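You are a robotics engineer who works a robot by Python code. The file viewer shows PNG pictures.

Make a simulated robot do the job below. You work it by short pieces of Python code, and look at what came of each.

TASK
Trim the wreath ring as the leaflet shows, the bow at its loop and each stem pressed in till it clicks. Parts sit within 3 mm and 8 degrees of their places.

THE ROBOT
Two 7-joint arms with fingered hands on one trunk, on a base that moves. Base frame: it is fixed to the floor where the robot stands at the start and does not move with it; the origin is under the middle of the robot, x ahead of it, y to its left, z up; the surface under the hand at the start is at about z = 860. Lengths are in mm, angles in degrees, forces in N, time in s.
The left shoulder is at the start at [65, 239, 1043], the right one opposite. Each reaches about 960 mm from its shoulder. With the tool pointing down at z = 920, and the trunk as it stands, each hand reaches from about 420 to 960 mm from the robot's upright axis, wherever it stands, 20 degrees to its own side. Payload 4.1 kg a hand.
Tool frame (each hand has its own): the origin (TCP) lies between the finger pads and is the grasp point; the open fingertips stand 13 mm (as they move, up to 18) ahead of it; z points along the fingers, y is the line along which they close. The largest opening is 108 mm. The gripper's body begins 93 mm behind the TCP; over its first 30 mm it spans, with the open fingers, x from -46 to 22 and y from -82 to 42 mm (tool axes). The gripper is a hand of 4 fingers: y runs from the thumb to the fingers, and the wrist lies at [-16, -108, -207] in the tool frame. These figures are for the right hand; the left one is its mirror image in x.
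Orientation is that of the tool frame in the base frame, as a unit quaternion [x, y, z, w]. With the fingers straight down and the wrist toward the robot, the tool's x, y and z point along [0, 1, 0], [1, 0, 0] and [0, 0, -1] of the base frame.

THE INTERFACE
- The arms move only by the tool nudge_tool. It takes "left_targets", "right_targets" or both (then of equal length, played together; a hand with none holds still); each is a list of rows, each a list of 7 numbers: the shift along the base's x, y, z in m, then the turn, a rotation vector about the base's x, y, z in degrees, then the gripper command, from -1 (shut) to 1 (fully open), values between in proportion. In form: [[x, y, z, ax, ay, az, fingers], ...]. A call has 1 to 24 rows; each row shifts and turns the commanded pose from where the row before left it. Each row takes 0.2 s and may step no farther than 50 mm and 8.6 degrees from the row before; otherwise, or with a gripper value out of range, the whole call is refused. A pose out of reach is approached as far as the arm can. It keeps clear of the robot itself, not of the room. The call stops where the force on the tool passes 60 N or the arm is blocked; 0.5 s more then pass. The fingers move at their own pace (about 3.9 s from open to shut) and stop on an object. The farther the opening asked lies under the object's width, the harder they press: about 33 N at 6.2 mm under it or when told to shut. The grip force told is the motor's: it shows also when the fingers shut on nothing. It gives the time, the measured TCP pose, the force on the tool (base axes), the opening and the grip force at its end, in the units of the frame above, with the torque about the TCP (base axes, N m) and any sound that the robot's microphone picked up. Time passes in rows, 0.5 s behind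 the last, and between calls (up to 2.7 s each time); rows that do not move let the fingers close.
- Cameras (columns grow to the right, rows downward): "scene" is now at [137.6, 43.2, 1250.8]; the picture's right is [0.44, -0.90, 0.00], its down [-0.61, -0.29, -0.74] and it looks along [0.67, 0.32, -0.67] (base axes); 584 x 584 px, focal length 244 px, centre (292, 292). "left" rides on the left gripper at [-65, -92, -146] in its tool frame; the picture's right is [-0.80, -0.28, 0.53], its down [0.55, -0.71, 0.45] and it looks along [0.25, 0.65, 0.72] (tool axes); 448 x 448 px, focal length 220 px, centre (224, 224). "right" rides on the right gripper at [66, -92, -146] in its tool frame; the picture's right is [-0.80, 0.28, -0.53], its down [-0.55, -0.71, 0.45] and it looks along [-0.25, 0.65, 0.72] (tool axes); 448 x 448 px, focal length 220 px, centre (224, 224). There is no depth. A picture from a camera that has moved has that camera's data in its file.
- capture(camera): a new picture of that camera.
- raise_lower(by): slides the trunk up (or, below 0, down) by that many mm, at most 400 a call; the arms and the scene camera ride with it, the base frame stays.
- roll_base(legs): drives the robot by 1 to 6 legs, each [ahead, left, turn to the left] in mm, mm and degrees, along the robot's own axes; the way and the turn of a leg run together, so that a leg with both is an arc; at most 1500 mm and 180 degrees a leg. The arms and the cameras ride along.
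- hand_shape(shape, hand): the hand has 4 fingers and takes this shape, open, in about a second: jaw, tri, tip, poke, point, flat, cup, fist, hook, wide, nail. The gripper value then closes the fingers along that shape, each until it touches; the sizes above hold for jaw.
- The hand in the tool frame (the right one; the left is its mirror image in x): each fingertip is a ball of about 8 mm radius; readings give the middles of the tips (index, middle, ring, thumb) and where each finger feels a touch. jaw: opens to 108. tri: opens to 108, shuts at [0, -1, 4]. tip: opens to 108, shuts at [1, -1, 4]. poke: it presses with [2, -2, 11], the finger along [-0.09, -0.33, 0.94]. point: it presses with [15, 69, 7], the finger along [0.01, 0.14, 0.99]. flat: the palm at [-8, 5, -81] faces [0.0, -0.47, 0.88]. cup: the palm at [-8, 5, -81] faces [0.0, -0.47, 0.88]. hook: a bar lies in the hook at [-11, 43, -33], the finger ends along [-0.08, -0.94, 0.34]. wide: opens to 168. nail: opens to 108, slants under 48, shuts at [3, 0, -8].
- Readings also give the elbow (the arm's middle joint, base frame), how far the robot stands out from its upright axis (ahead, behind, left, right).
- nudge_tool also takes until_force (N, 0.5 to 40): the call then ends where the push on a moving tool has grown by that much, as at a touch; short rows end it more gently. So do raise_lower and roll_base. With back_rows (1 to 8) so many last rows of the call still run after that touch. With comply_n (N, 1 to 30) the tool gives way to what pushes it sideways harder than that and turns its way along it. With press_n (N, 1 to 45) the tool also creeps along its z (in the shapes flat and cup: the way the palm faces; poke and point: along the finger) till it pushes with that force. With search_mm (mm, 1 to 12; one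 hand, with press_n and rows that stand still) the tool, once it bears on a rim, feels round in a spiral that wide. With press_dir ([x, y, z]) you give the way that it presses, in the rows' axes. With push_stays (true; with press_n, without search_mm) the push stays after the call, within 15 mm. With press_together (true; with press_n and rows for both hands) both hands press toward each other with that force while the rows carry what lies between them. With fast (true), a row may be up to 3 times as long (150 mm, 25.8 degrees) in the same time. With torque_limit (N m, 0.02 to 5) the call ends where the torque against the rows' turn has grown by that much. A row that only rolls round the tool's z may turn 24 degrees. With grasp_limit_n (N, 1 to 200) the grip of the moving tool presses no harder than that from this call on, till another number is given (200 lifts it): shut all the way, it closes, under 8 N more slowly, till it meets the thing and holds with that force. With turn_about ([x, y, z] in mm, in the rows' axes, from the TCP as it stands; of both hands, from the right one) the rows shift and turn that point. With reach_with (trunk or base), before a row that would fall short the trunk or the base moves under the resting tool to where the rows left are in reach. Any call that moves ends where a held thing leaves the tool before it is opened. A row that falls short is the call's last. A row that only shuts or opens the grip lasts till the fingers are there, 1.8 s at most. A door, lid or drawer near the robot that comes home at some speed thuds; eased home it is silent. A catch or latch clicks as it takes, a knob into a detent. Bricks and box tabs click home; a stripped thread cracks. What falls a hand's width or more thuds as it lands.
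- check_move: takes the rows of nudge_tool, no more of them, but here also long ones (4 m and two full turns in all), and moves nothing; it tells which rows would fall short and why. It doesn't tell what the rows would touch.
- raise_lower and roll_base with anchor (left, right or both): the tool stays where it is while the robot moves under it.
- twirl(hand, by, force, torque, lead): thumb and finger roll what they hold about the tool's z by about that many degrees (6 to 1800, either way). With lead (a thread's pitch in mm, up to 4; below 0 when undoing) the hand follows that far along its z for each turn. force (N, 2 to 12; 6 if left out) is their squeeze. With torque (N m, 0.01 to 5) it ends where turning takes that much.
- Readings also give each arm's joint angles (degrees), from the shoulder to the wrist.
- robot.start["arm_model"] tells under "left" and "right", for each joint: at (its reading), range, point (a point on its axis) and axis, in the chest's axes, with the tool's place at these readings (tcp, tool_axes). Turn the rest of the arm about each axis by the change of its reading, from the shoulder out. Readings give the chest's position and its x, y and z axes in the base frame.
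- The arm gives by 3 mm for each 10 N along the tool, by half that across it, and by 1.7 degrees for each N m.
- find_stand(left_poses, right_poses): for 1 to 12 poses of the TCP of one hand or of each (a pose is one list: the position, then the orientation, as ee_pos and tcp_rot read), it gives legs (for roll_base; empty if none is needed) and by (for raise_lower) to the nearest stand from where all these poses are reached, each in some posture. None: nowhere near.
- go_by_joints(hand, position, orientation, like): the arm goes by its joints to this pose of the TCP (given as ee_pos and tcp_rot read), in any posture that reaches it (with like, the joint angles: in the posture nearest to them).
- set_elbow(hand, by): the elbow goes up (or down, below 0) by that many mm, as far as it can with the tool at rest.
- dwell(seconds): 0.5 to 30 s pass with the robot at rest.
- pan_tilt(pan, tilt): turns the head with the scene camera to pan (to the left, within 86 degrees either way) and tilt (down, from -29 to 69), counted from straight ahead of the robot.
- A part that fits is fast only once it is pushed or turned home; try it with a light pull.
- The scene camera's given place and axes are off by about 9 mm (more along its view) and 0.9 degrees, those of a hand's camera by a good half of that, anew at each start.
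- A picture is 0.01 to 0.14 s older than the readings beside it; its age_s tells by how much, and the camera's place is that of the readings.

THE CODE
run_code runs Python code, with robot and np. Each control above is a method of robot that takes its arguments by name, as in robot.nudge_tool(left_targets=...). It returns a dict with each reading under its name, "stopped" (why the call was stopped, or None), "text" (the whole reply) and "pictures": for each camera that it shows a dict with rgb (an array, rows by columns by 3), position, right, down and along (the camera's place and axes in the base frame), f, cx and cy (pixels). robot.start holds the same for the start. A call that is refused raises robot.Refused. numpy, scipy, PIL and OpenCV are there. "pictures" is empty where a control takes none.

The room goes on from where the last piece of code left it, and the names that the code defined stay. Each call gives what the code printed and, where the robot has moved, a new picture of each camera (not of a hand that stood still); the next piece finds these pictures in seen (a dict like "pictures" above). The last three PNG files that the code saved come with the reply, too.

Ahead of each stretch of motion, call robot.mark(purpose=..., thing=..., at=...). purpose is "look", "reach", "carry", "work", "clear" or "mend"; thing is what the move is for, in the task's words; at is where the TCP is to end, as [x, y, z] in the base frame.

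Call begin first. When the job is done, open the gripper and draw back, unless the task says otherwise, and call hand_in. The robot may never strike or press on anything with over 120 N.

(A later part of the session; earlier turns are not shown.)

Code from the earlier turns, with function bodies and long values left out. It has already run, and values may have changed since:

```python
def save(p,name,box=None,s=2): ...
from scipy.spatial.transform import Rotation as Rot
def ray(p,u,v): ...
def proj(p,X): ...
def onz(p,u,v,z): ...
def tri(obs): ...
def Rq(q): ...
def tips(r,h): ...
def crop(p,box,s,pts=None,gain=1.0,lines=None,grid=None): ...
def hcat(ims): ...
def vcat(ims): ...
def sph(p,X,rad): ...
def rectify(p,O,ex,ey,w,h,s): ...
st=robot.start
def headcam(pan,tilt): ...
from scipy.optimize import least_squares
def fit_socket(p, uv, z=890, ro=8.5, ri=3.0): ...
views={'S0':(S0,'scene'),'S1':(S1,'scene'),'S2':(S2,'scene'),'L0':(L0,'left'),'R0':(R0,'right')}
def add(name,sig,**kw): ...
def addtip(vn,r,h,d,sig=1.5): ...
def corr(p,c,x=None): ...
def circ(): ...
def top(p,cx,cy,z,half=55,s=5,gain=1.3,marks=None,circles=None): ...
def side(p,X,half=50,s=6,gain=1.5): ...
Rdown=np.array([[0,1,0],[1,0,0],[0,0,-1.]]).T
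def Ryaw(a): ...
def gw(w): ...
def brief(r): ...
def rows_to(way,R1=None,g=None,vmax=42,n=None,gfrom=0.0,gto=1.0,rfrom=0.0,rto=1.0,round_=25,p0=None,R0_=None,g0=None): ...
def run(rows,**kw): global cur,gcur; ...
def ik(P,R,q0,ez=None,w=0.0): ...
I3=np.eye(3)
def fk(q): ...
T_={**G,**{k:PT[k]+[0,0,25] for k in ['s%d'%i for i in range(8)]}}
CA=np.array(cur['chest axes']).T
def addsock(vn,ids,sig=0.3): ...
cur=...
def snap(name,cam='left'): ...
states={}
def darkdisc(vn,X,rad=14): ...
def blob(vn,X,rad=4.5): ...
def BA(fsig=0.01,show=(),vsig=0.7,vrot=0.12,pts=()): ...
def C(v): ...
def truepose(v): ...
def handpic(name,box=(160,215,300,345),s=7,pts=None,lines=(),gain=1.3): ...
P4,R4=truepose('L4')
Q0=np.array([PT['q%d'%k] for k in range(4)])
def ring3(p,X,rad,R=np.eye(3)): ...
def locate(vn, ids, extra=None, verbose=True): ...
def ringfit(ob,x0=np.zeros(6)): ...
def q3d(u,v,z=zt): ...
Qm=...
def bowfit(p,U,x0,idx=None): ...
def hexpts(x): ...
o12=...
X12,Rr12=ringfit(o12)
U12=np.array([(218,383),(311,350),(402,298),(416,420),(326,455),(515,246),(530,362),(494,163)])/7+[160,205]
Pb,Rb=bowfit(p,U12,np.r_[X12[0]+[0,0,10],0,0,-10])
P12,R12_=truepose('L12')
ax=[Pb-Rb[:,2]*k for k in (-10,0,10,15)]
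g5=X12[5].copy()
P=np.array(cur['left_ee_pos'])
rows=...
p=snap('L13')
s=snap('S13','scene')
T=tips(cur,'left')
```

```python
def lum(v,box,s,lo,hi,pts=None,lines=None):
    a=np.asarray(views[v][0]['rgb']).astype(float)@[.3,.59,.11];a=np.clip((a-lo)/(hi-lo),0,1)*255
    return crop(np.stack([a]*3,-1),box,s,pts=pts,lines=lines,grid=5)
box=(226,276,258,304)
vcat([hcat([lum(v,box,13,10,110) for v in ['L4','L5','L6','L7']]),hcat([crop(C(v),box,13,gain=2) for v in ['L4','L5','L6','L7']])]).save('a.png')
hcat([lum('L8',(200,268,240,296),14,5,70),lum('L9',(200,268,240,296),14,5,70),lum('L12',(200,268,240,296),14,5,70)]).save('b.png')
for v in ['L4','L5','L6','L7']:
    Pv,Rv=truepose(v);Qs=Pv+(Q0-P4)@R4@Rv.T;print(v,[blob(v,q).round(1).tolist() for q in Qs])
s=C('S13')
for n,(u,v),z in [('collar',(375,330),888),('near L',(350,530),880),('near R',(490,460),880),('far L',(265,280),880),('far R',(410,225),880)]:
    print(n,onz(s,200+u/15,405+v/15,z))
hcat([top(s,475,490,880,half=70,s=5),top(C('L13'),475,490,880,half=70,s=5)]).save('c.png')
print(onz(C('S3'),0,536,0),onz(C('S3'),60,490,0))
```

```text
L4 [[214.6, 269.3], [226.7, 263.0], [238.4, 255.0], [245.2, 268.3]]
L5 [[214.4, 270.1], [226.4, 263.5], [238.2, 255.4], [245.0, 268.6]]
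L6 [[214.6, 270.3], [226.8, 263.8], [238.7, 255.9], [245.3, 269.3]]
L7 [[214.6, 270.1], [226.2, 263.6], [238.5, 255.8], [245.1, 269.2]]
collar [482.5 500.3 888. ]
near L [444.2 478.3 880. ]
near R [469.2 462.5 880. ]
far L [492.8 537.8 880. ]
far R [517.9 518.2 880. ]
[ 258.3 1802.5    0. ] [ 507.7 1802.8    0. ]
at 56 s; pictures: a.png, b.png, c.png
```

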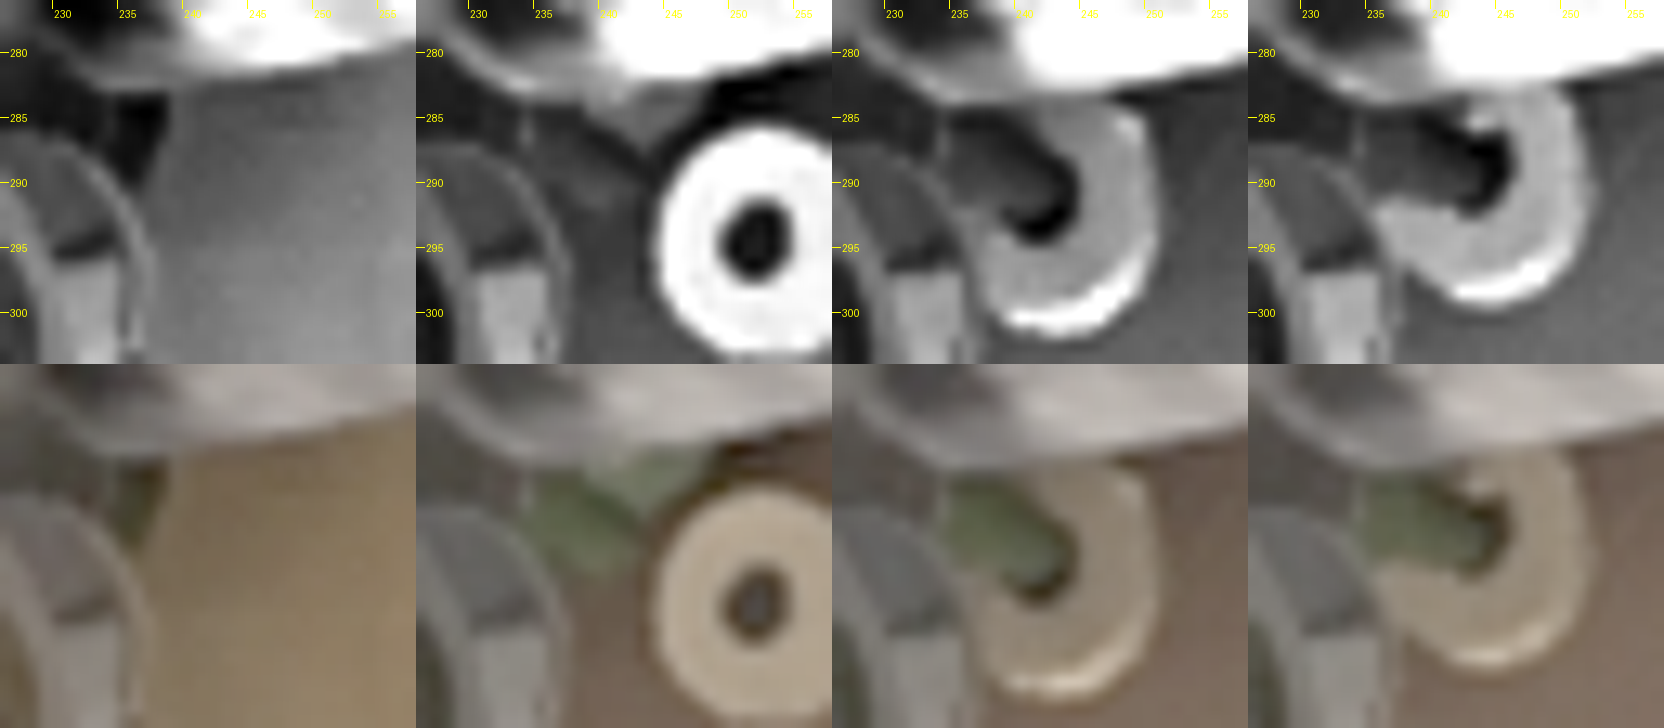

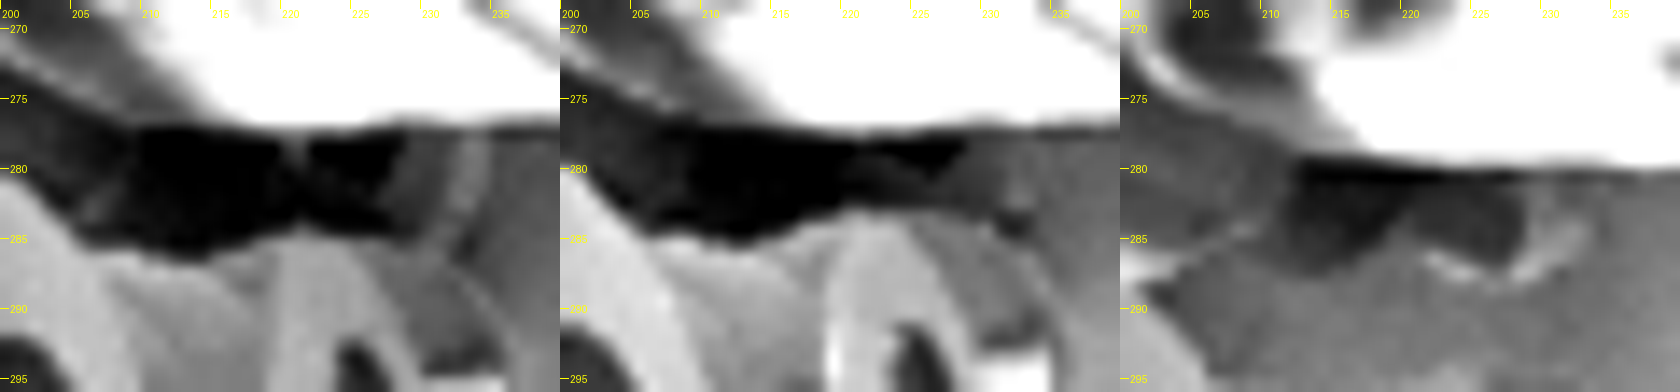

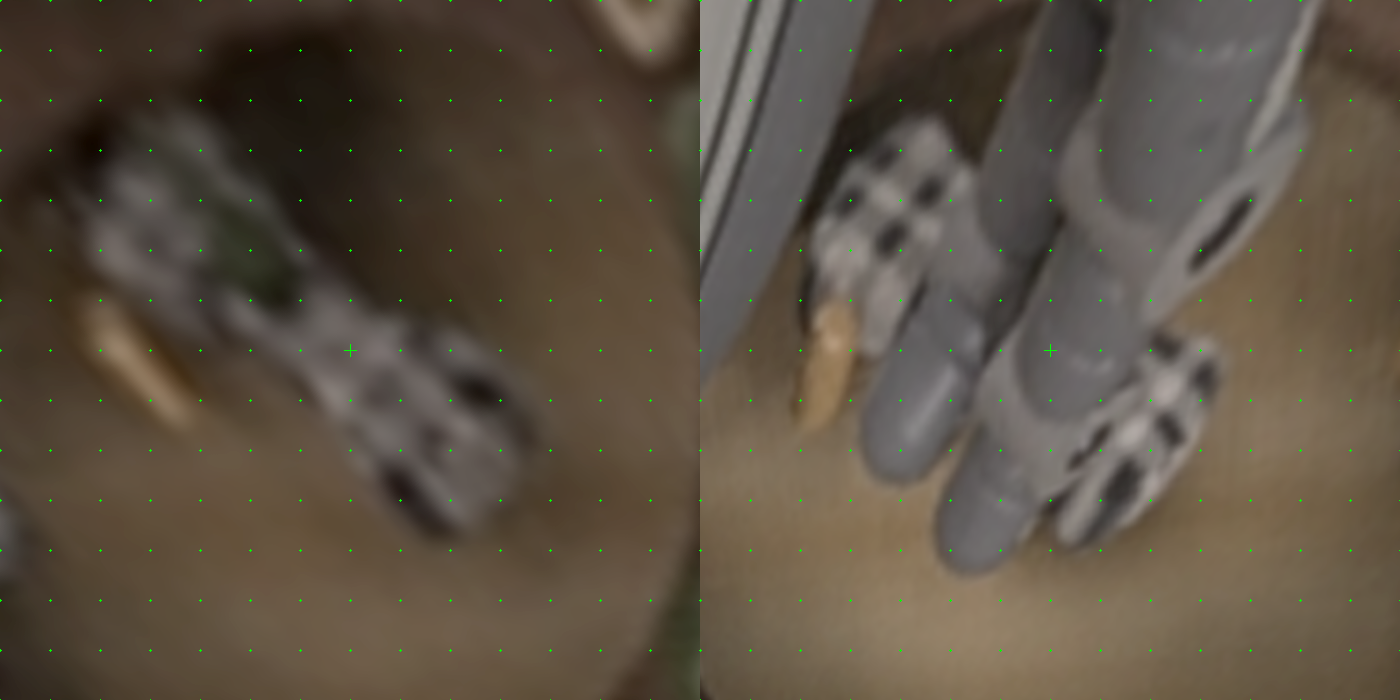

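```python
robot.mark(purpose="mend",thing="bow",at=[482,499,899])
rows=rows_to([[395,560,965],[480,500,965],[482,499,935]],Ryaw(-39),gw(36),round_=25,n=10)
run(rows)
p=snap('L14');s=snap('S14','scene')
crop(p,(170,220,320,350),7,gain=1.8,grid=10).save('a.png')
hcat([top(p,482,499,887,half=60,s=5,gain=1.8),top(C('L13'),482,499,887,half=60,s=5,gain=1.8),top(C('S13'),482,499,887,half=60,s=5,gain=1.8)]).save('b.png')
```

```text
t 58.1 stop None pos [482.7, 498.8, 935.7] rot [0.33, 0.0, -39.33] F [0.0, 0.2, -0.2] M [0.02, -0.02, -0.01] w 34.5 gf 0.0
  tips [[-9.2, 22.8, 4.5], [9.2, 21.9, 3.5], [27.5, -6.6, -61.2], [1.5, -22.7, 1.5]] elbow [58.0, 577.7, 1149.0] q [38.4, 72.9, -33.0, 86.0, 94.9, -59.4, -27.0]
  >> left joints allow a turn about the tool's z of: [70.0, -210.0]
at 58 s; pictures: scene, left, a.png, b.png
```

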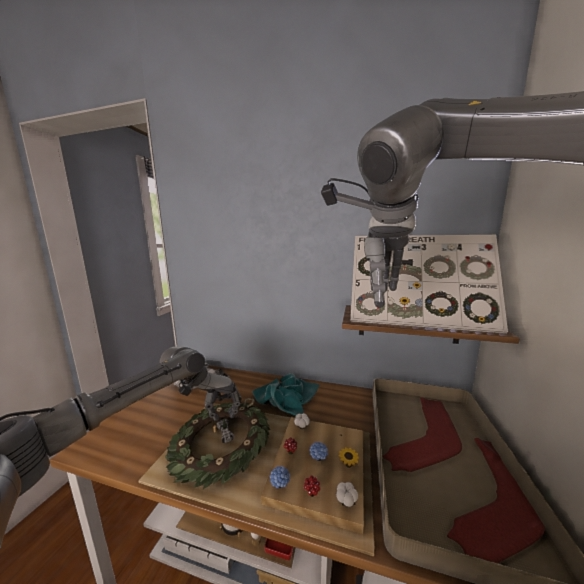

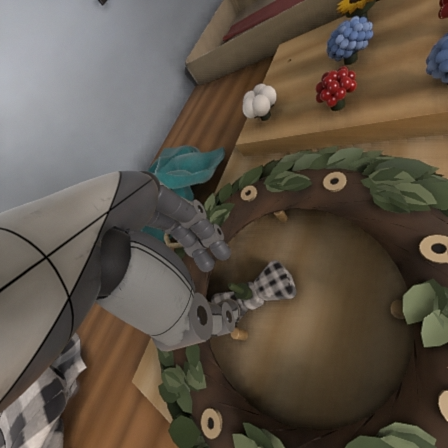

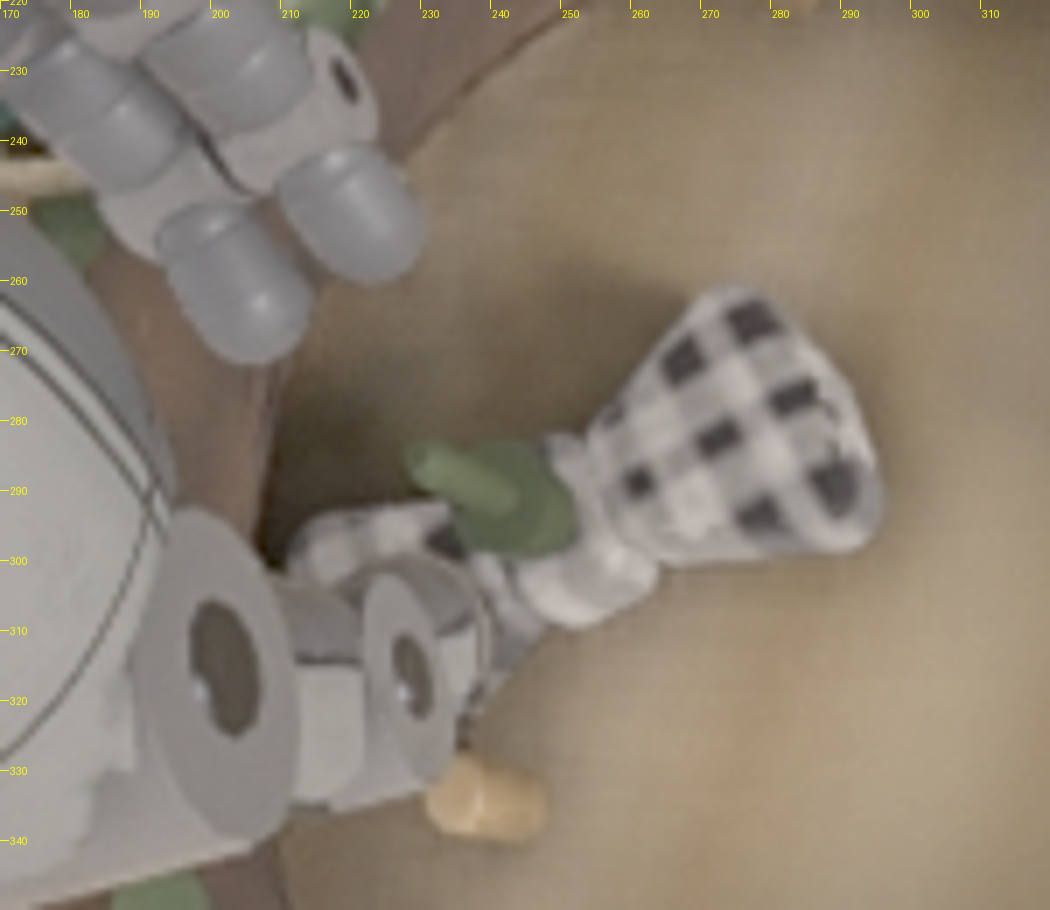

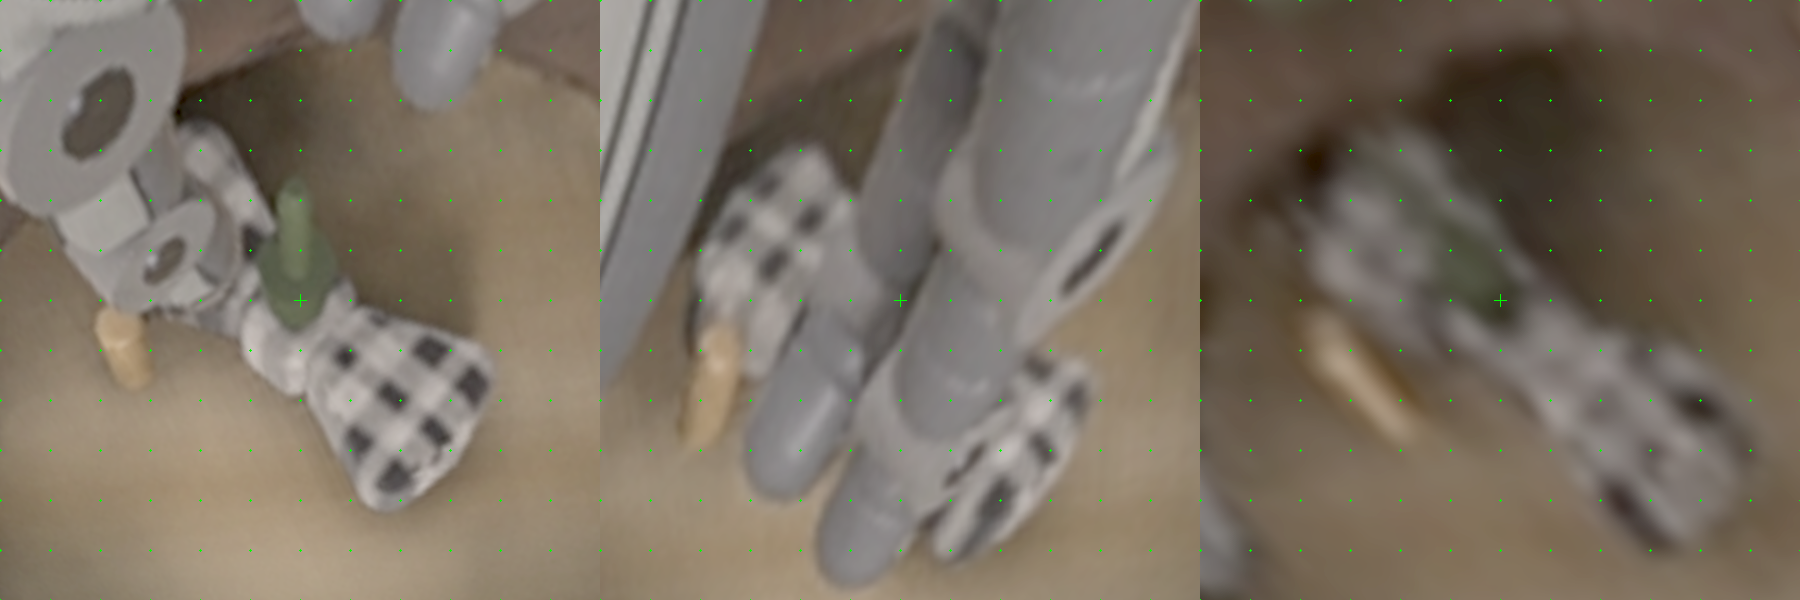

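```python
p=C('L14')
o14=[('L14',i,fit_socket(p,proj(p,X12[i]),z=X12[i][2])[0]) for i in (1,2,6)]
for v,i,q in o14: print(i,q-proj(p,X12[i]))
# plaid tie points
for a,b in [((392,393),(1015-600,402)),((436,433),(1044-600,452)),((471,384),(1076-600,398))]:
    Xa=[542-a[1]/5,559-a[0]/5,887];Xb=[542-b[1]/5,559-b[0]/5,887]
    print(tri([(p,*proj(p,Xa)),(C('L13'),*proj(C('L13'),Xb))]))
def stemlines(p,O,R,L=18,cl=10):
    # O shoulder centre, R[:,2] from the pin toward the head
    z=R[:,2];return [ring3(p,O,7.5,R),ring3(p,O,2.75,R),ring3(p,O-z*L,2,R),ring3(p,O+z*cl,5,R)]
ims=[]
for xy,zs,L in [((481,499.8),897,18),((480,499.6),898,18)]:
    ims.append(crop(p,(222,275,267,315),16,gain=1.8,lines=stemlines(p,np.array([*xy,zs]),np.diag([1,-1,-1.]),L),grid=5))
hcat(ims).save('a.png')
for z in (894,896,898,900): print(z,onz(p,240.3,290,z))
for z in (912,914,916,918): print(z,onz(p,230.2,285,z))
top(p,481,499.7,887,half=50,s=9,gain=1.8).save('b.png')
```

```text
1 [-1.9  0.3]
2 [-2.7  0.9]
6 [-2.4 -1.3]
(array([459.9, 479.5, 890.6]), [2.2, 2.2])
(array([454.6, 470.3, 885.5]), [1.9, 1.9])
(array([464.8, 463.7, 885.7]), [1.3, 1.3])
894 [486.3 499.5 894. ]
896 [485.1 499.5 896. ]
898 [483.9 499.5 898. ]
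900 [482.7 499.4 900. ]
912 [486.8 499.5 912. ]
914 [485.5 499.5 914. ]
916 [484.1 499.5 916. ]
918 [482.8 499.5 918. ]
at 58 s; pictures: a.png, b.png
```

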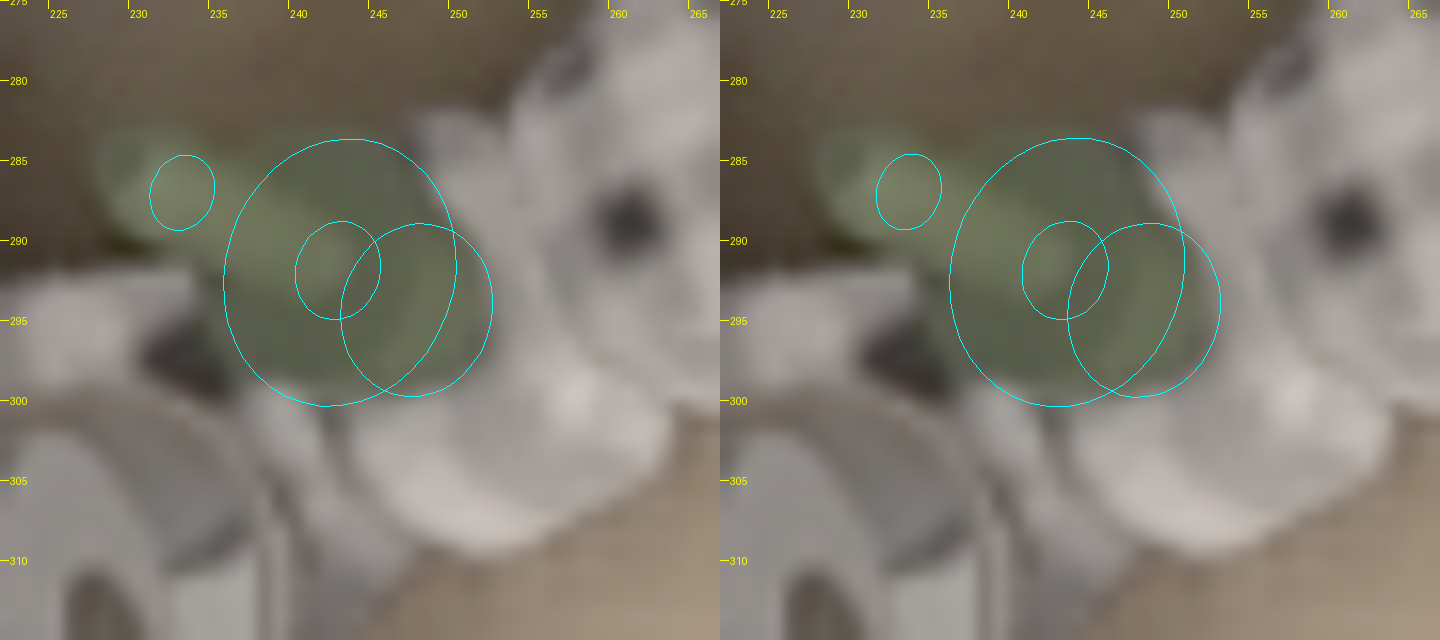

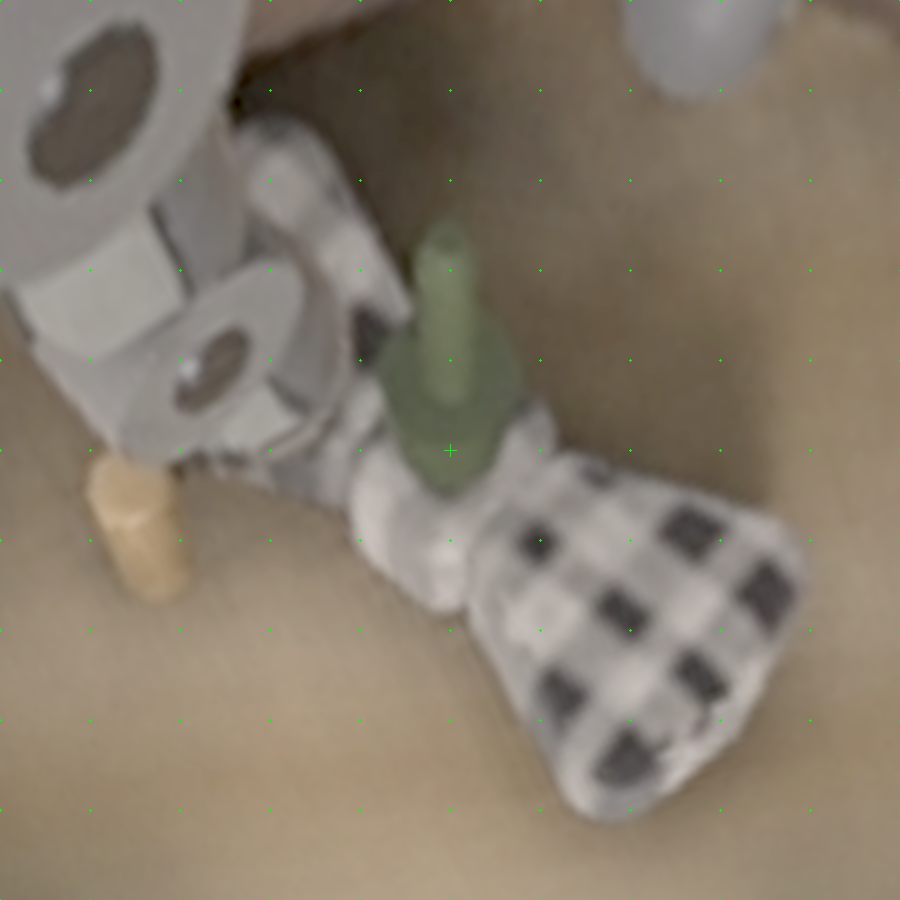

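```python
robot.mark(purpose="mend",thing="bow",at=[480.4,500.6,900])
run(rows_to([[480,501,925],[480,501,900.5]],Ryaw(-40),gw(28),n=7),until_force=5)
p=snap('L15');P,R=truepose('L15');print(P)
O=np.array([481.5,499.7,899]);print('stem in tool',R.T@(O-P))
T=tips(cur,'left')
crop(p,(190,245,270,325),12,gain=1.8,lines=stemlines(p,O,np.diag([1,-1,-1.]),19.5)+[sph(p,t,8) for t in T[[0,1,3]]],grid=10).save('a.png')
```

```text
t 60.2 stop None pos [478.9, 501.5, 901.6] rot [0.17, 0.0, -39.69] F [0.8, 0.5, 0.6] M [-0.03, 0.0, 0.02] w 27.9 gf 0.0
  tips [[-8.4, 21.9, 4.2], [9.2, 21.9, 3.5], [27.6, -7.9, -60.1], [0.8, -22.2, 2.3]] elbow [59.1, 575.8, 1132.6] q [36.2, 70.8, -33.4, 84.2, 94.2, -57.4, -29.7]
  >> left joints allow a turn about the tool's z of: [60.0, -210.0]
[478.9 501.5 901.6]
stem in tool [0.3 3.2 2.6]
at 60 s; pictures: scene, left, a.png
```

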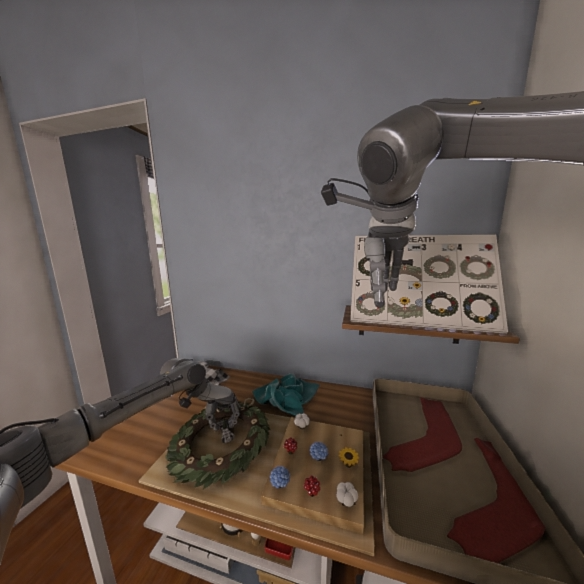

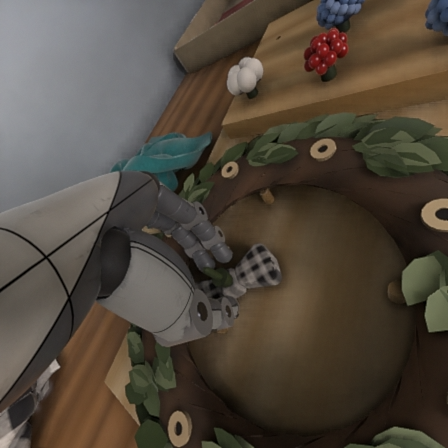

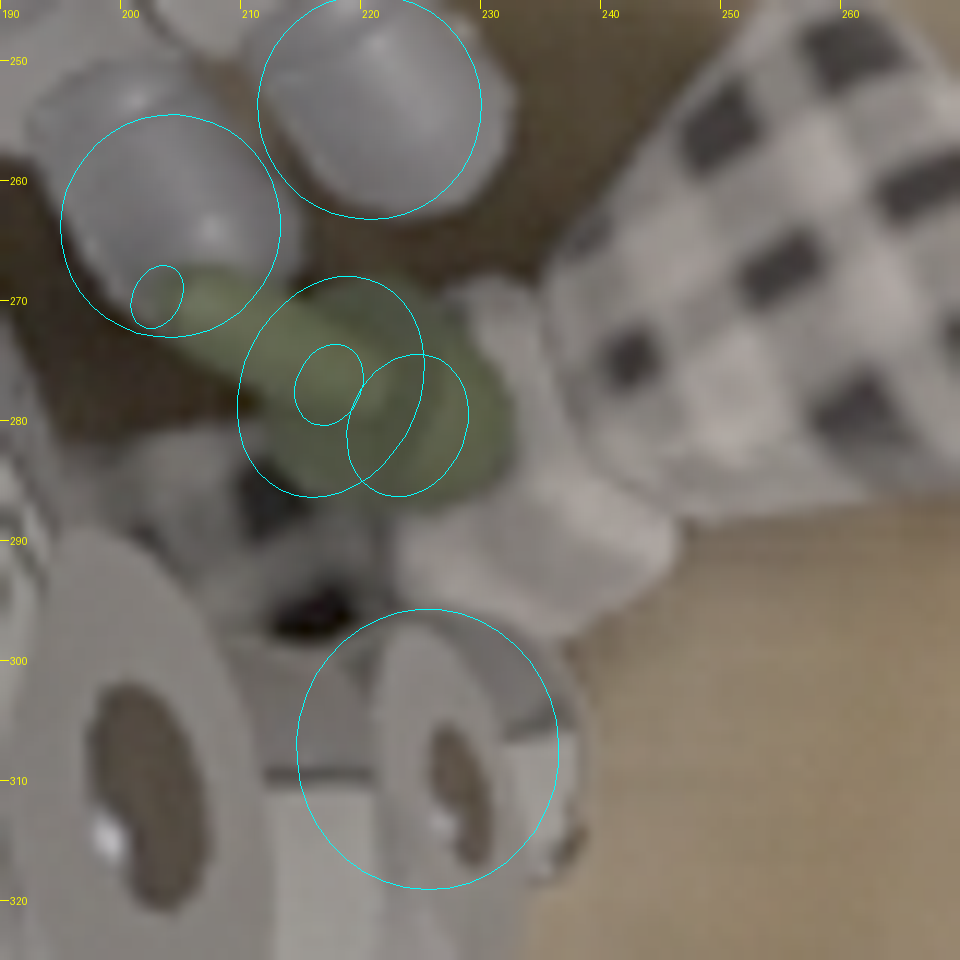

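```python
states['L0']=st;states['R0']=st
def camintool(v):
    p,h=views[v];s=states[v];R=Rq(s[h+'_tcp_rot']);Rc=np.stack([p['right'],p['down'],p['along']],1)
    return R.T@(p['position']-s[h+'_ee_pos']),R.T@Rc
CT={}
for h in ['left','right']:
    vs=[v for v in states if views[v][1]==h];A=[camintool(v) for v in vs]
    Rm=Rot.from_matrix([a[1] for a in A]).mean();CT[h]=(np.mean([a[0] for a in A],0),Rm.as_matrix())
    for v,a in zip(vs,A): print(v,a[0],np.degrees((Rot.from_matrix(a[1])*Rm.inv()).as_rotvec()).round(2).tolist())
def CTool(v):
    p,h=views[v];t,R=CT[h]
    return corr(dict(p,position=t,right=R[:,0],down=R[:,1],along=R[:,2]),h)
pt=CTool('L15')
for z in (1,2.6,4): print(onz(pt,219.7,277.3,z))
print(proj(pt,np.array(cur['left_fingertips'])))
```

```text
L2 [ -66.2  -91.2 -147. ] [-0.14, 0.01, 0.07]
L3 [ -65.9  -93.3 -147.3] [0.1, 0.16, 0.04]
L4 [ -64.8  -91.8 -146.2] [0.01, 0.04, 0.04]
L5 [ -64.9  -92.4 -146.2] [-0.11, 0.04, -0.03]
L6 [ -63.9  -92.3 -145.9] [-0.07, 0.09, 0.04]
L7 [ -65.8  -91.  -146.1] [-0.01, -0.06, -0.03]
L8 [ -66.3  -92.1 -146.2] [-0.03, 0.03, 0.03]
L9 [ -66.   -92.4 -146.5] [-0.07, -0.02, 0.05]
L10 [ -65.2  -92.3 -145.8] [0.13, -0.12, 0.03]
L11 [ -66.1  -90.5 -144.2] [0.29, -0.13, -0.03]
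L12 [ -65.7  -91.9 -147.7] [0.08, -0.02, -0.04]
L13 [ -67.1  -91.4 -146.7] [-0.05, -0.04, -0.05]
L14 [ -64.3  -91.7 -146.3] [-0.1, -0.08, -0.07]
L15 [ -65.7  -90.6 -144.4] [0.04, -0.03, -0.08]
L0 [ -65.6  -91.2 -146.1] [-0.08, 0.12, 0.03]
R2 [  65.4  -91.5 -145.4] [0.04, 0.03, 0.03]
R3 [  65.5  -91.4 -145.3] [0.04, 0.02, 0.03]
R8 [  63.5  -91.1 -145.4] [-0.08, 0.01, -0.01]
R10 [  63.   -91.4 -146.5] [-0.03, 0.0, -0.02]
R12 [  63.2  -91.9 -146.6] [-0.04, 0.01, -0.02]
R13 [  63.1  -91.9 -146.7] [-0.04, 0.01, -0.02]
R0 [  65.4  -91.7 -146.8] [0.12, -0.08, 0.0]
[-1.4  1.1  1. ]
[-0.6  2.1  2.6]
[0.  2.9 4. ]
[[221.7 253.7]
 [205.3 263.6]
 [131.5 284.9]
 [226.7 306.4]]
at 60 s; pictures: none, as the robot has not moved
```

```python
robot.mark(purpose="mend",thing="bow",at=[480,501,899])
run([[0,0,-0.0012,0,0,0,gw(24)],[0,0,-0.0010,0,0,0,gw(20)],[0,0,0,0,0,0,-1],[0,0,0,0,0,0,-1],[0,0,0,0,0,0,-1]],grasp_limit_n=12)
handpic('L16',(180,230,290,330),s=9,gain=1.8).save('a.png')
```

```text
t 62.9 stop None pos [478.7, 501.1, 901.3] rot [-0.41, -0.25, -39.69] F [-0.4, -2.3, 3.5] M [-0.04, -0.03, -0.04] w 7.0 gf 11.6
  tips [[-9.8, 7.5, 3.9], [7.9, 12.3, 5.7], [26.5, -6.7, -69.1], [-0.3, -13.5, 3.5]] elbow [61.2, 572.4, 1135.1] q [36.0, 70.7, -33.0, 83.9, 94.9, -57.2, -30.4]
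  >> left_mean force: [0.14, -1.02, 3.19]
  >> left_touch: [[-8.4, 6.3, 8.1], [6.3, 10.0, 12.8], -, [-0.5, -8.3, 4.7]]
  >> left joints allow a turn about the tool's z of: [60.0, -210.0]
at 63 s; pictures: scene, left, a.png
```

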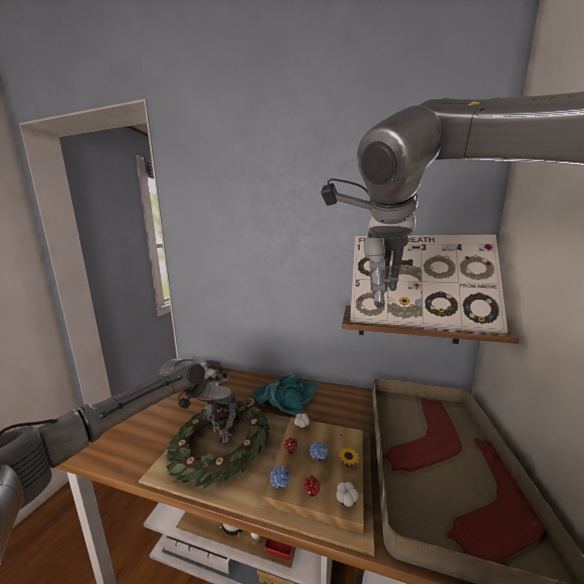

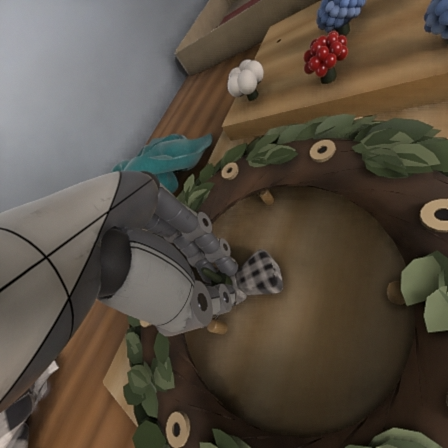

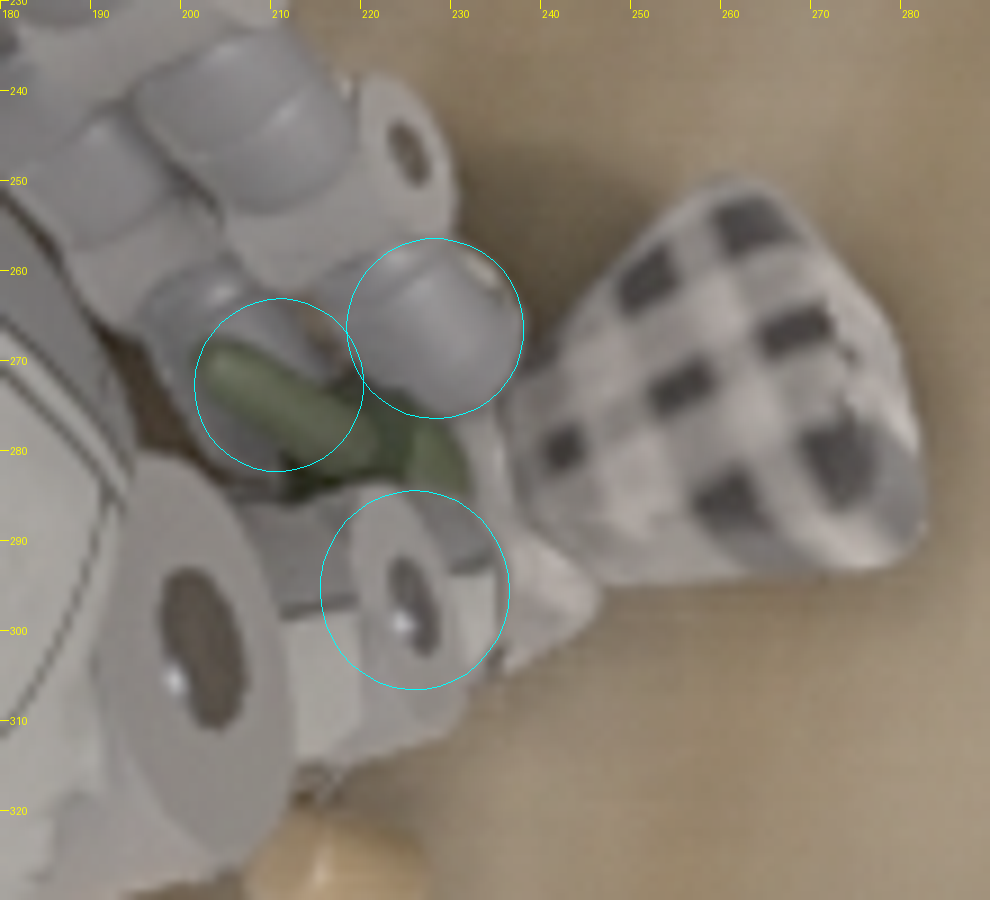

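```python
robot.mark(purpose="mend",thing="bow",at=[474,496,925])
run([[0,0,0.002,0,0,0,-1],[0,0,0.003,0,0,0,-1],[-.001,-.002,0.005,0,0,0,-1],[-.002,-.002,0.006,0,0,0,-1],[-.001,-.001,0.005,0,0,0,-1],[0,0,0.003,0,0,0,-1]])
handpic('L17',(180,230,290,330),s=9,gain=1.8).save('a.png')
```

```text
t 64.6 stop None pos [477.4, 496.1, 920.2] rot [-0.17, -0.33, -39.69] F [-0.5, -0.4, -0.5] M [-0.01, 0.0, 0.03] w 5.7 gf 8.5
  tips [[-8.7, 8.9, 4.7], [9.6, 12.5, 5.1], [27.8, -3.7, -70.4], [0.3, -13.9, 2.8]] elbow [53.6, 579.8, 1145.8] q [36.9, 73.0, -33.6, 86.6, 95.8, -57.5, -28.0]
  >> left_touch: [[-6.8, 5.9, 7.3], [5.6, 9.1, 12.8], -, [1.2, -9.3, 5.3]]
  >> left joints allow a turn about the tool's z of: [70.0, -190.0]
at 65 s; pictures: scene, left, a.png
```

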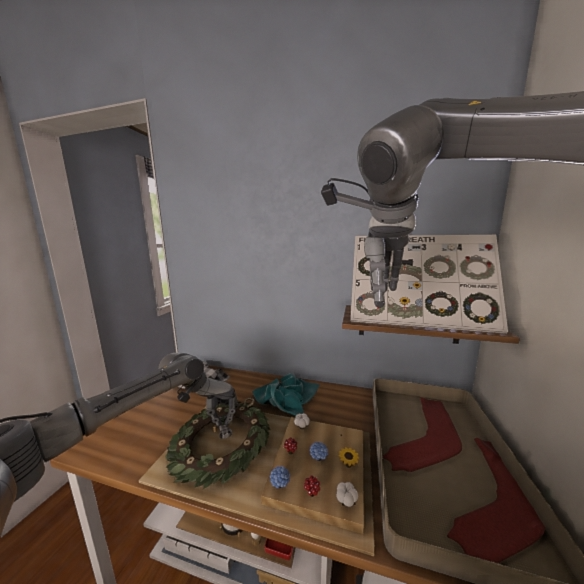

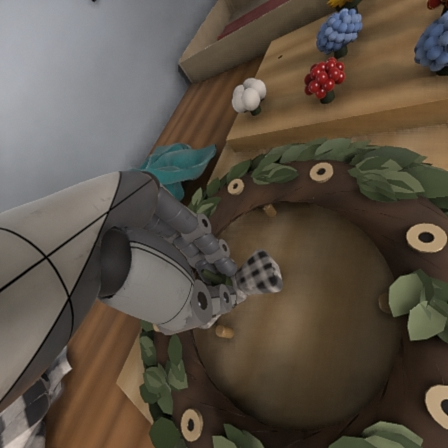

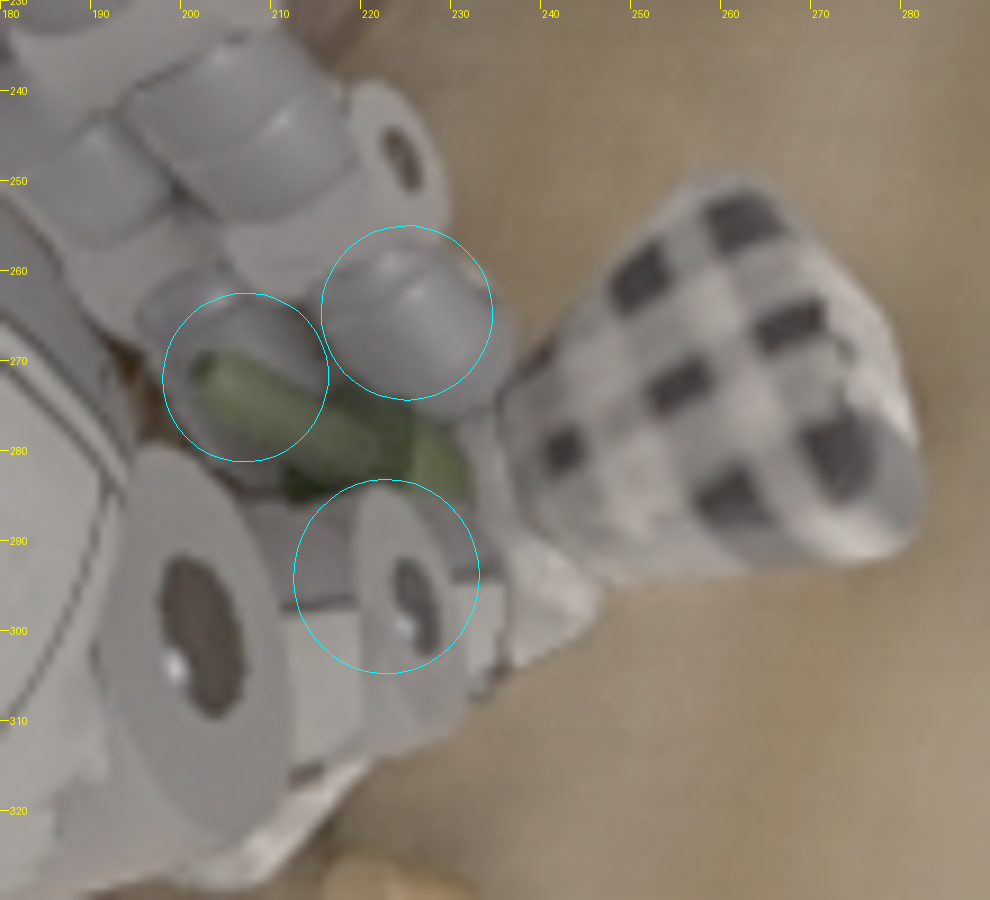

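```python
class Arm:
    def __init__(s,h):
        am=robot.start['arm_model'][h];s.h=h;s.pt=np.array(am['point']);ax=np.array(am['axis']);ax/=np.linalg.norm(ax,axis=1)[:,None];s.ax=ax;s.at=np.array(am['at'])
        s.K=[np.array([[0,-a[2],a[1]],[a[2],0,-a[0]],[-a[1],a[0],0]]) for a in ax];s.K2=[k@k for k in s.K];s.TA=np.array(am['tool_axes']).T;s.tcp=np.array(am['tcp']);s.rng=np.array(am['range'])
    def fk(s,q,ch):
        R=I3;t=np.zeros(3);pts=[];axs=[];d=np.radians(np.array(q)-s.at)
        for i in range(7):
            p=s.pt[i];pts.append(R@p+t);axs.append(R@s.ax[i]);Ri=I3+np.sin(d[i])*s.K[i]+(1-np.cos(d[i]))*s.K2[i];t=t+R@(p-Ri@p);R=R@Ri
        return ch+CA@(R@s.tcp+t),CA@R@s.TA,ch+np.array(pts)@CA.T,np.array(axs)
    def ik(s,P,R,q0,ch,ez=None,w=0.0):
        def f(q):
            p,Rr,pts,_=s.fk(q,ch);e=[p-P,np.degrees(Rot.from_matrix(Rr@R.T).as_rotvec())*3,w*(q-q0)]
            if ez is not None: e.append([0.05*(pts[3][2]-ez)])
            return np.concatenate(e)
        r=least_squares(f,np.clip(q0,s.rng[:,0]+1,s.rng[:,1]-1),bounds=(s.rng[:,0],s.rng[:,1]));return r.x,np.linalg.norm(r.fun[:6])
AL,AR=Arm('left'),Arm('right')
def Rx(a): return Rot.from_euler('x',a,degrees=True).as_matrix()
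def Rz(a): return Rot.from_euler('z',a,degrees=True).as_matrix()
def Ry(a): return Rot.from_euler('y',a,degrees=True).as_matrix()
ch=np.array([-184,400,1212.]);H=np.array([460,440,1090.])
def rep(A,n,P,R,q0,ez):
    q,e=A.ik(np.array(P,float),R,np.array(q0,float),ch,ez);f=A.fk(q,ch);print(A.h,n,q.round().astype(int).tolist(),round(e,1),'elb',f[2][3].round().tolist(),'wr',f[2][5].round().tolist(),'ax6',f[3][5].round(2).tolist());return q
qR=np.array(cur['right_joint angles']);print(AR.fk(qR,np.array(cur['chest position']))[0])
for q0 in ([60,45,-55,100,-45,80,-70],[60,45,-55,100,135,-80,110]):
    rep(AR,'H',H-[0,25,0],Rx(90)@Rdown,q0,1130)
    for n,P in T_.items():
        if n in('s0','s4','s6','s7','cotB','bluB','cotA'): rep(AR,n,P+[0,0,20],Ryaw(6.8),q0,1150)
qL=np.array(cur['left_joint angles'])
q=rep(AL,'now',[477,496,1000],Ryaw(-40),qL,1150)
for a in (0.25,0.5,0.75,1):
    Rm=Rot.from_rotvec(a*Rot.from_matrix(Rx(-90)@Rdown@Ryaw(-40).T).as_rotvec()).as_matrix()@Ryaw(-40);q=rep(AL,'H',H,Rm,q,1130)
rep(AL,'s5',[378,571,889],Ryaw(-51),qL,1130)
```

```text
[ 420.    66.2 1375.2]
right H [44, 45, -53, 97, -60, 0, -148] 1.3 elb [157.0, -59.0, 1037.0] wr [351.0, 208.0, 1075.0] ax6 [-0.43, 0.33, 0.84]
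right cotA [67, 42, -56, 76, -127, 65, -139] 0.0 elb [239.0, -7.0, 1150.0] wr [461.0, 242.0, 1144.0] ax6 [-0.61, 0.69, -0.39]
right bluB [59, 56, -56, 118, -133, 80, -115] 0.0 elb [181.0, -92.0, 1150.0] wr [269.0, 229.0, 1144.0] ax6 [-0.77, 0.33, -0.55]
right cotB [40, 72, -38, 112, -123, 65, -138] 0.0 elb [69.0, -177.0, 1150.0] wr [287.0, 74.0, 1144.0] ax6 [-0.61, 0.68, -0.4]
right s0 [76, 18, -57, 63, -137, 73, -129] 0.0 elb [280.0, 162.0, 1150.0] wr [445.0, 452.0, 1150.0] ax6 [-0.69, 0.55, -0.47]
right s4 [74, 28, -66, 109, -137, 94, -98] 0.0 elb [274.0, 95.0, 1150.0] wr [237.0, 427.0, 1150.0] ax6 [-0.8, 0.04, -0.6]
right s6 [79, 11, -62, 76, -140, 85, -111] 0.0 elb [277.0, 214.0, 1150.0] wr [329.0, 544.0, 1150.0] ax6 [-0.78, 0.26, -0.57]
right s7 [78, 10, -58, 63, -140, 77, -123] 0.0 elb [277.0, 215.0, 1150.0] wr [407.0, 522.0, 1150.0] ax6 [-0.73, 0.46, -0.51]
right H [42, 44, -55, 103, -23, -6, 172] 0.8 elb [150.0, -55.0, 1023.0] wr [352.0, 208.0, 1075.0] ax6 [0.11, -0.08, 0.99]
right cotA [68, 44, -71, 95, 45, -65, 66] 0.0 elb [235.0, -15.0, 1150.0] wr [461.0, 242.0, 1144.0] ax6 [0.77, -0.32, 0.55]
right bluB [60, 58, -75, 134, 34, -80, 86] 0.0 elb [175.0, -99.0, 1150.0] wr [269.0, 229.0, 1144.0] ax6 [0.8, 0.03, 0.6]
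right cotB [40, 74, -54, 130, 40, -66, 65] 0.0 elb [60.0, -181.0, 1150.0] wr [287.0, 74.0, 1144.0] ax6 [0.77, -0.34, 0.55]
right s0 [77, 20, -76, 81, 43, -73, 76] 0.0 elb [280.0, 152.0, 1150.0] wr [445.0, 452.0, 1150.0] ax6 [0.8, -0.15, 0.59]
right s4 [75, 29, -83, 124, 38, -94, 104] 0.0 elb [272.0, 87.0, 1150.0] wr [237.0, 427.0, 1150.0] ax6 [0.74, 0.33, 0.59]
right s6 [80, 12, -80, 92, 41, -85, 92] 0.0 elb [278.0, 206.0, 1150.0] wr [329.0, 544.0, 1150.0] ax6 [0.79, 0.13, 0.6]
right s7 [79, 12, -77, 79, 42, -77, 82] 0.0 elb [278.0, 206.0, 1150.0] wr [407.0, 522.0, 1150.0] ax6 [0.8, -0.05, 0.6]
left now [63, 51, -57, 112, 61, -65, 34] 0.0 elb [208.0, 854.0, 1150.0] wr [404.0, 578.0, 1207.0] ax6 [-0.87, -0.35, -0.34]
left H [60, 47, -42, 114, 69, -66, 47] 0.0 elb [212.0, 841.0, 1130.0] wr [398.0, 585.0, 1263.0] ax6 [-0.89, -0.39, -0.22]
left H [56, 54, -47, 115, 72, -42, 61] 0.0 elb [177.0, 886.0, 1130.0] wr [395.0, 632.0, 1208.0] ax6 [-0.89, -0.43, -0.14]
left H [53, 59, -59, 115, 53, -14, 94] 0.0 elb [152.0, 910.0, 1130.0] wr [378.0, 653.0, 1141.0] ax6 [-0.83, -0.4, -0.38]
left H [38, 49, -50, 105, -16, 0, 166] 0.7 elb [119.0, 886.0, 1028.0] wr [352.0, 647.0, 1075.0] ax6 [-0.19, -0.14, -0.97]
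left s5 [48, 65, -64, 125, 56, -48, 24] 0.0 elb [118.0, 938.0, 1130.0] wr [322.0, 665.0, 1096.0] ax6 [-0.91, -0.32, -0.25]
at 65 s; pictures: none, as the robot has not moved
```

```python
H=np.array([470,450,1040.]);RHL=Ry(40)@Rx(-90)@Rdown;RHR=Ry(40)@Rx(90)@Rdown
qRH=rep(AR,'H',H-[0,25,0],RHR,[60,45,-55,100,-120,60,-120],1140);rep(AR,'Hpre',H-[0,100,0],RHR,qRH,1140);rep(AL,'H',H,RHL,[60,47,-42,114,69,-66,47],1130)
robot.mark(purpose="mend",thing="bow",at=[470,490,1000])
run(rows_to([[470,490,1000]]))
cur=robot.roll_base(legs=[[0,400,0]],anchor='left');brief(cur);print(cur['robot x, y, heading'],cur['chest position'],cur['right_ee_pos'])
handpic('L18',(180,230,290,330),s=6,gain=1.8).save('a.png');snap('R18','right');snap('S18','scene');
```

```text
right H [62, 51, -72, 92, -74, 13, -86] 0.0 elb [203.0, -62.0, 1140.0] wr [377.0, 218.0, 1097.0] ax6 [-0.65, 0.6, 0.46]
right Hpre [57, 59, -71, 95, -49, 13, -114] 0.0 elb [162.0, -108.0, 1140.0] wr [377.0, 143.0, 1097.0] ax6 [-0.29, 0.55, 0.78]
left H [53, 60, -65, 115, 59, -16, 139] 0.0 elb [150.0, 912.0, 1130.0] wr [377.0, 657.0, 1097.0] ax6 [-0.89, -0.4, -0.24]
t 65.7 stop None pos [470.5, 492.5, 1000.6] rot [-0.17, -0.33, -39.69] F [0.1, 0.4, -0.3] M [-0.02, -0.01, 0.03] w 6.1 gf 8.8
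  tips [[-8.7, 8.9, 4.7], [9.2, 11.7, 5.1], [27.8, -3.7, -70.4], [0.3, -13.9, 2.8]] elbow [51.3, 588.1, 1182.8] q [40.5, 77.7, -30.7, 91.0, 98.2, -63.0, -23.1]
  >> left_touch: [[-6.6, 5.0, 7.2], [4.3, 8.9, 11.6], -, [0.8, -9.5, 4.6]]
  >> left joints allow a turn about the tool's z of: [80.0, -190.0]
t 75.1 stop None pos [470.2, 496.9, 1000.6] rot [-0.33, -0.17, -39.95] F [-0.1, -0.1, -0.6] M [0.01, 0.02, -0.02] w 6.8 gf 9.6
  tips [[-9.9, 7.9, 4.0], [8.0, 8.9, 3.1], [27.8, -3.7, -70.4], [0.3, -13.9, 2.8]] elbow [207.2, 851.8, 1116.1] q [58.4, 46.9, -50.2, 114.1, 57.6, -72.0, 33.1]
  >> left_touch: [[-5.6, 6.2, 7.3], [4.6, 5.9, 2.5], -, [1.1, -7.6, 3.5]]
[-187.6, 408.1, -0.2] [-182.4, 408.8, 1211.8] [425.8, 475.3, 1372.8]
at 75 s; pictures: scene, right, left, a.png
```

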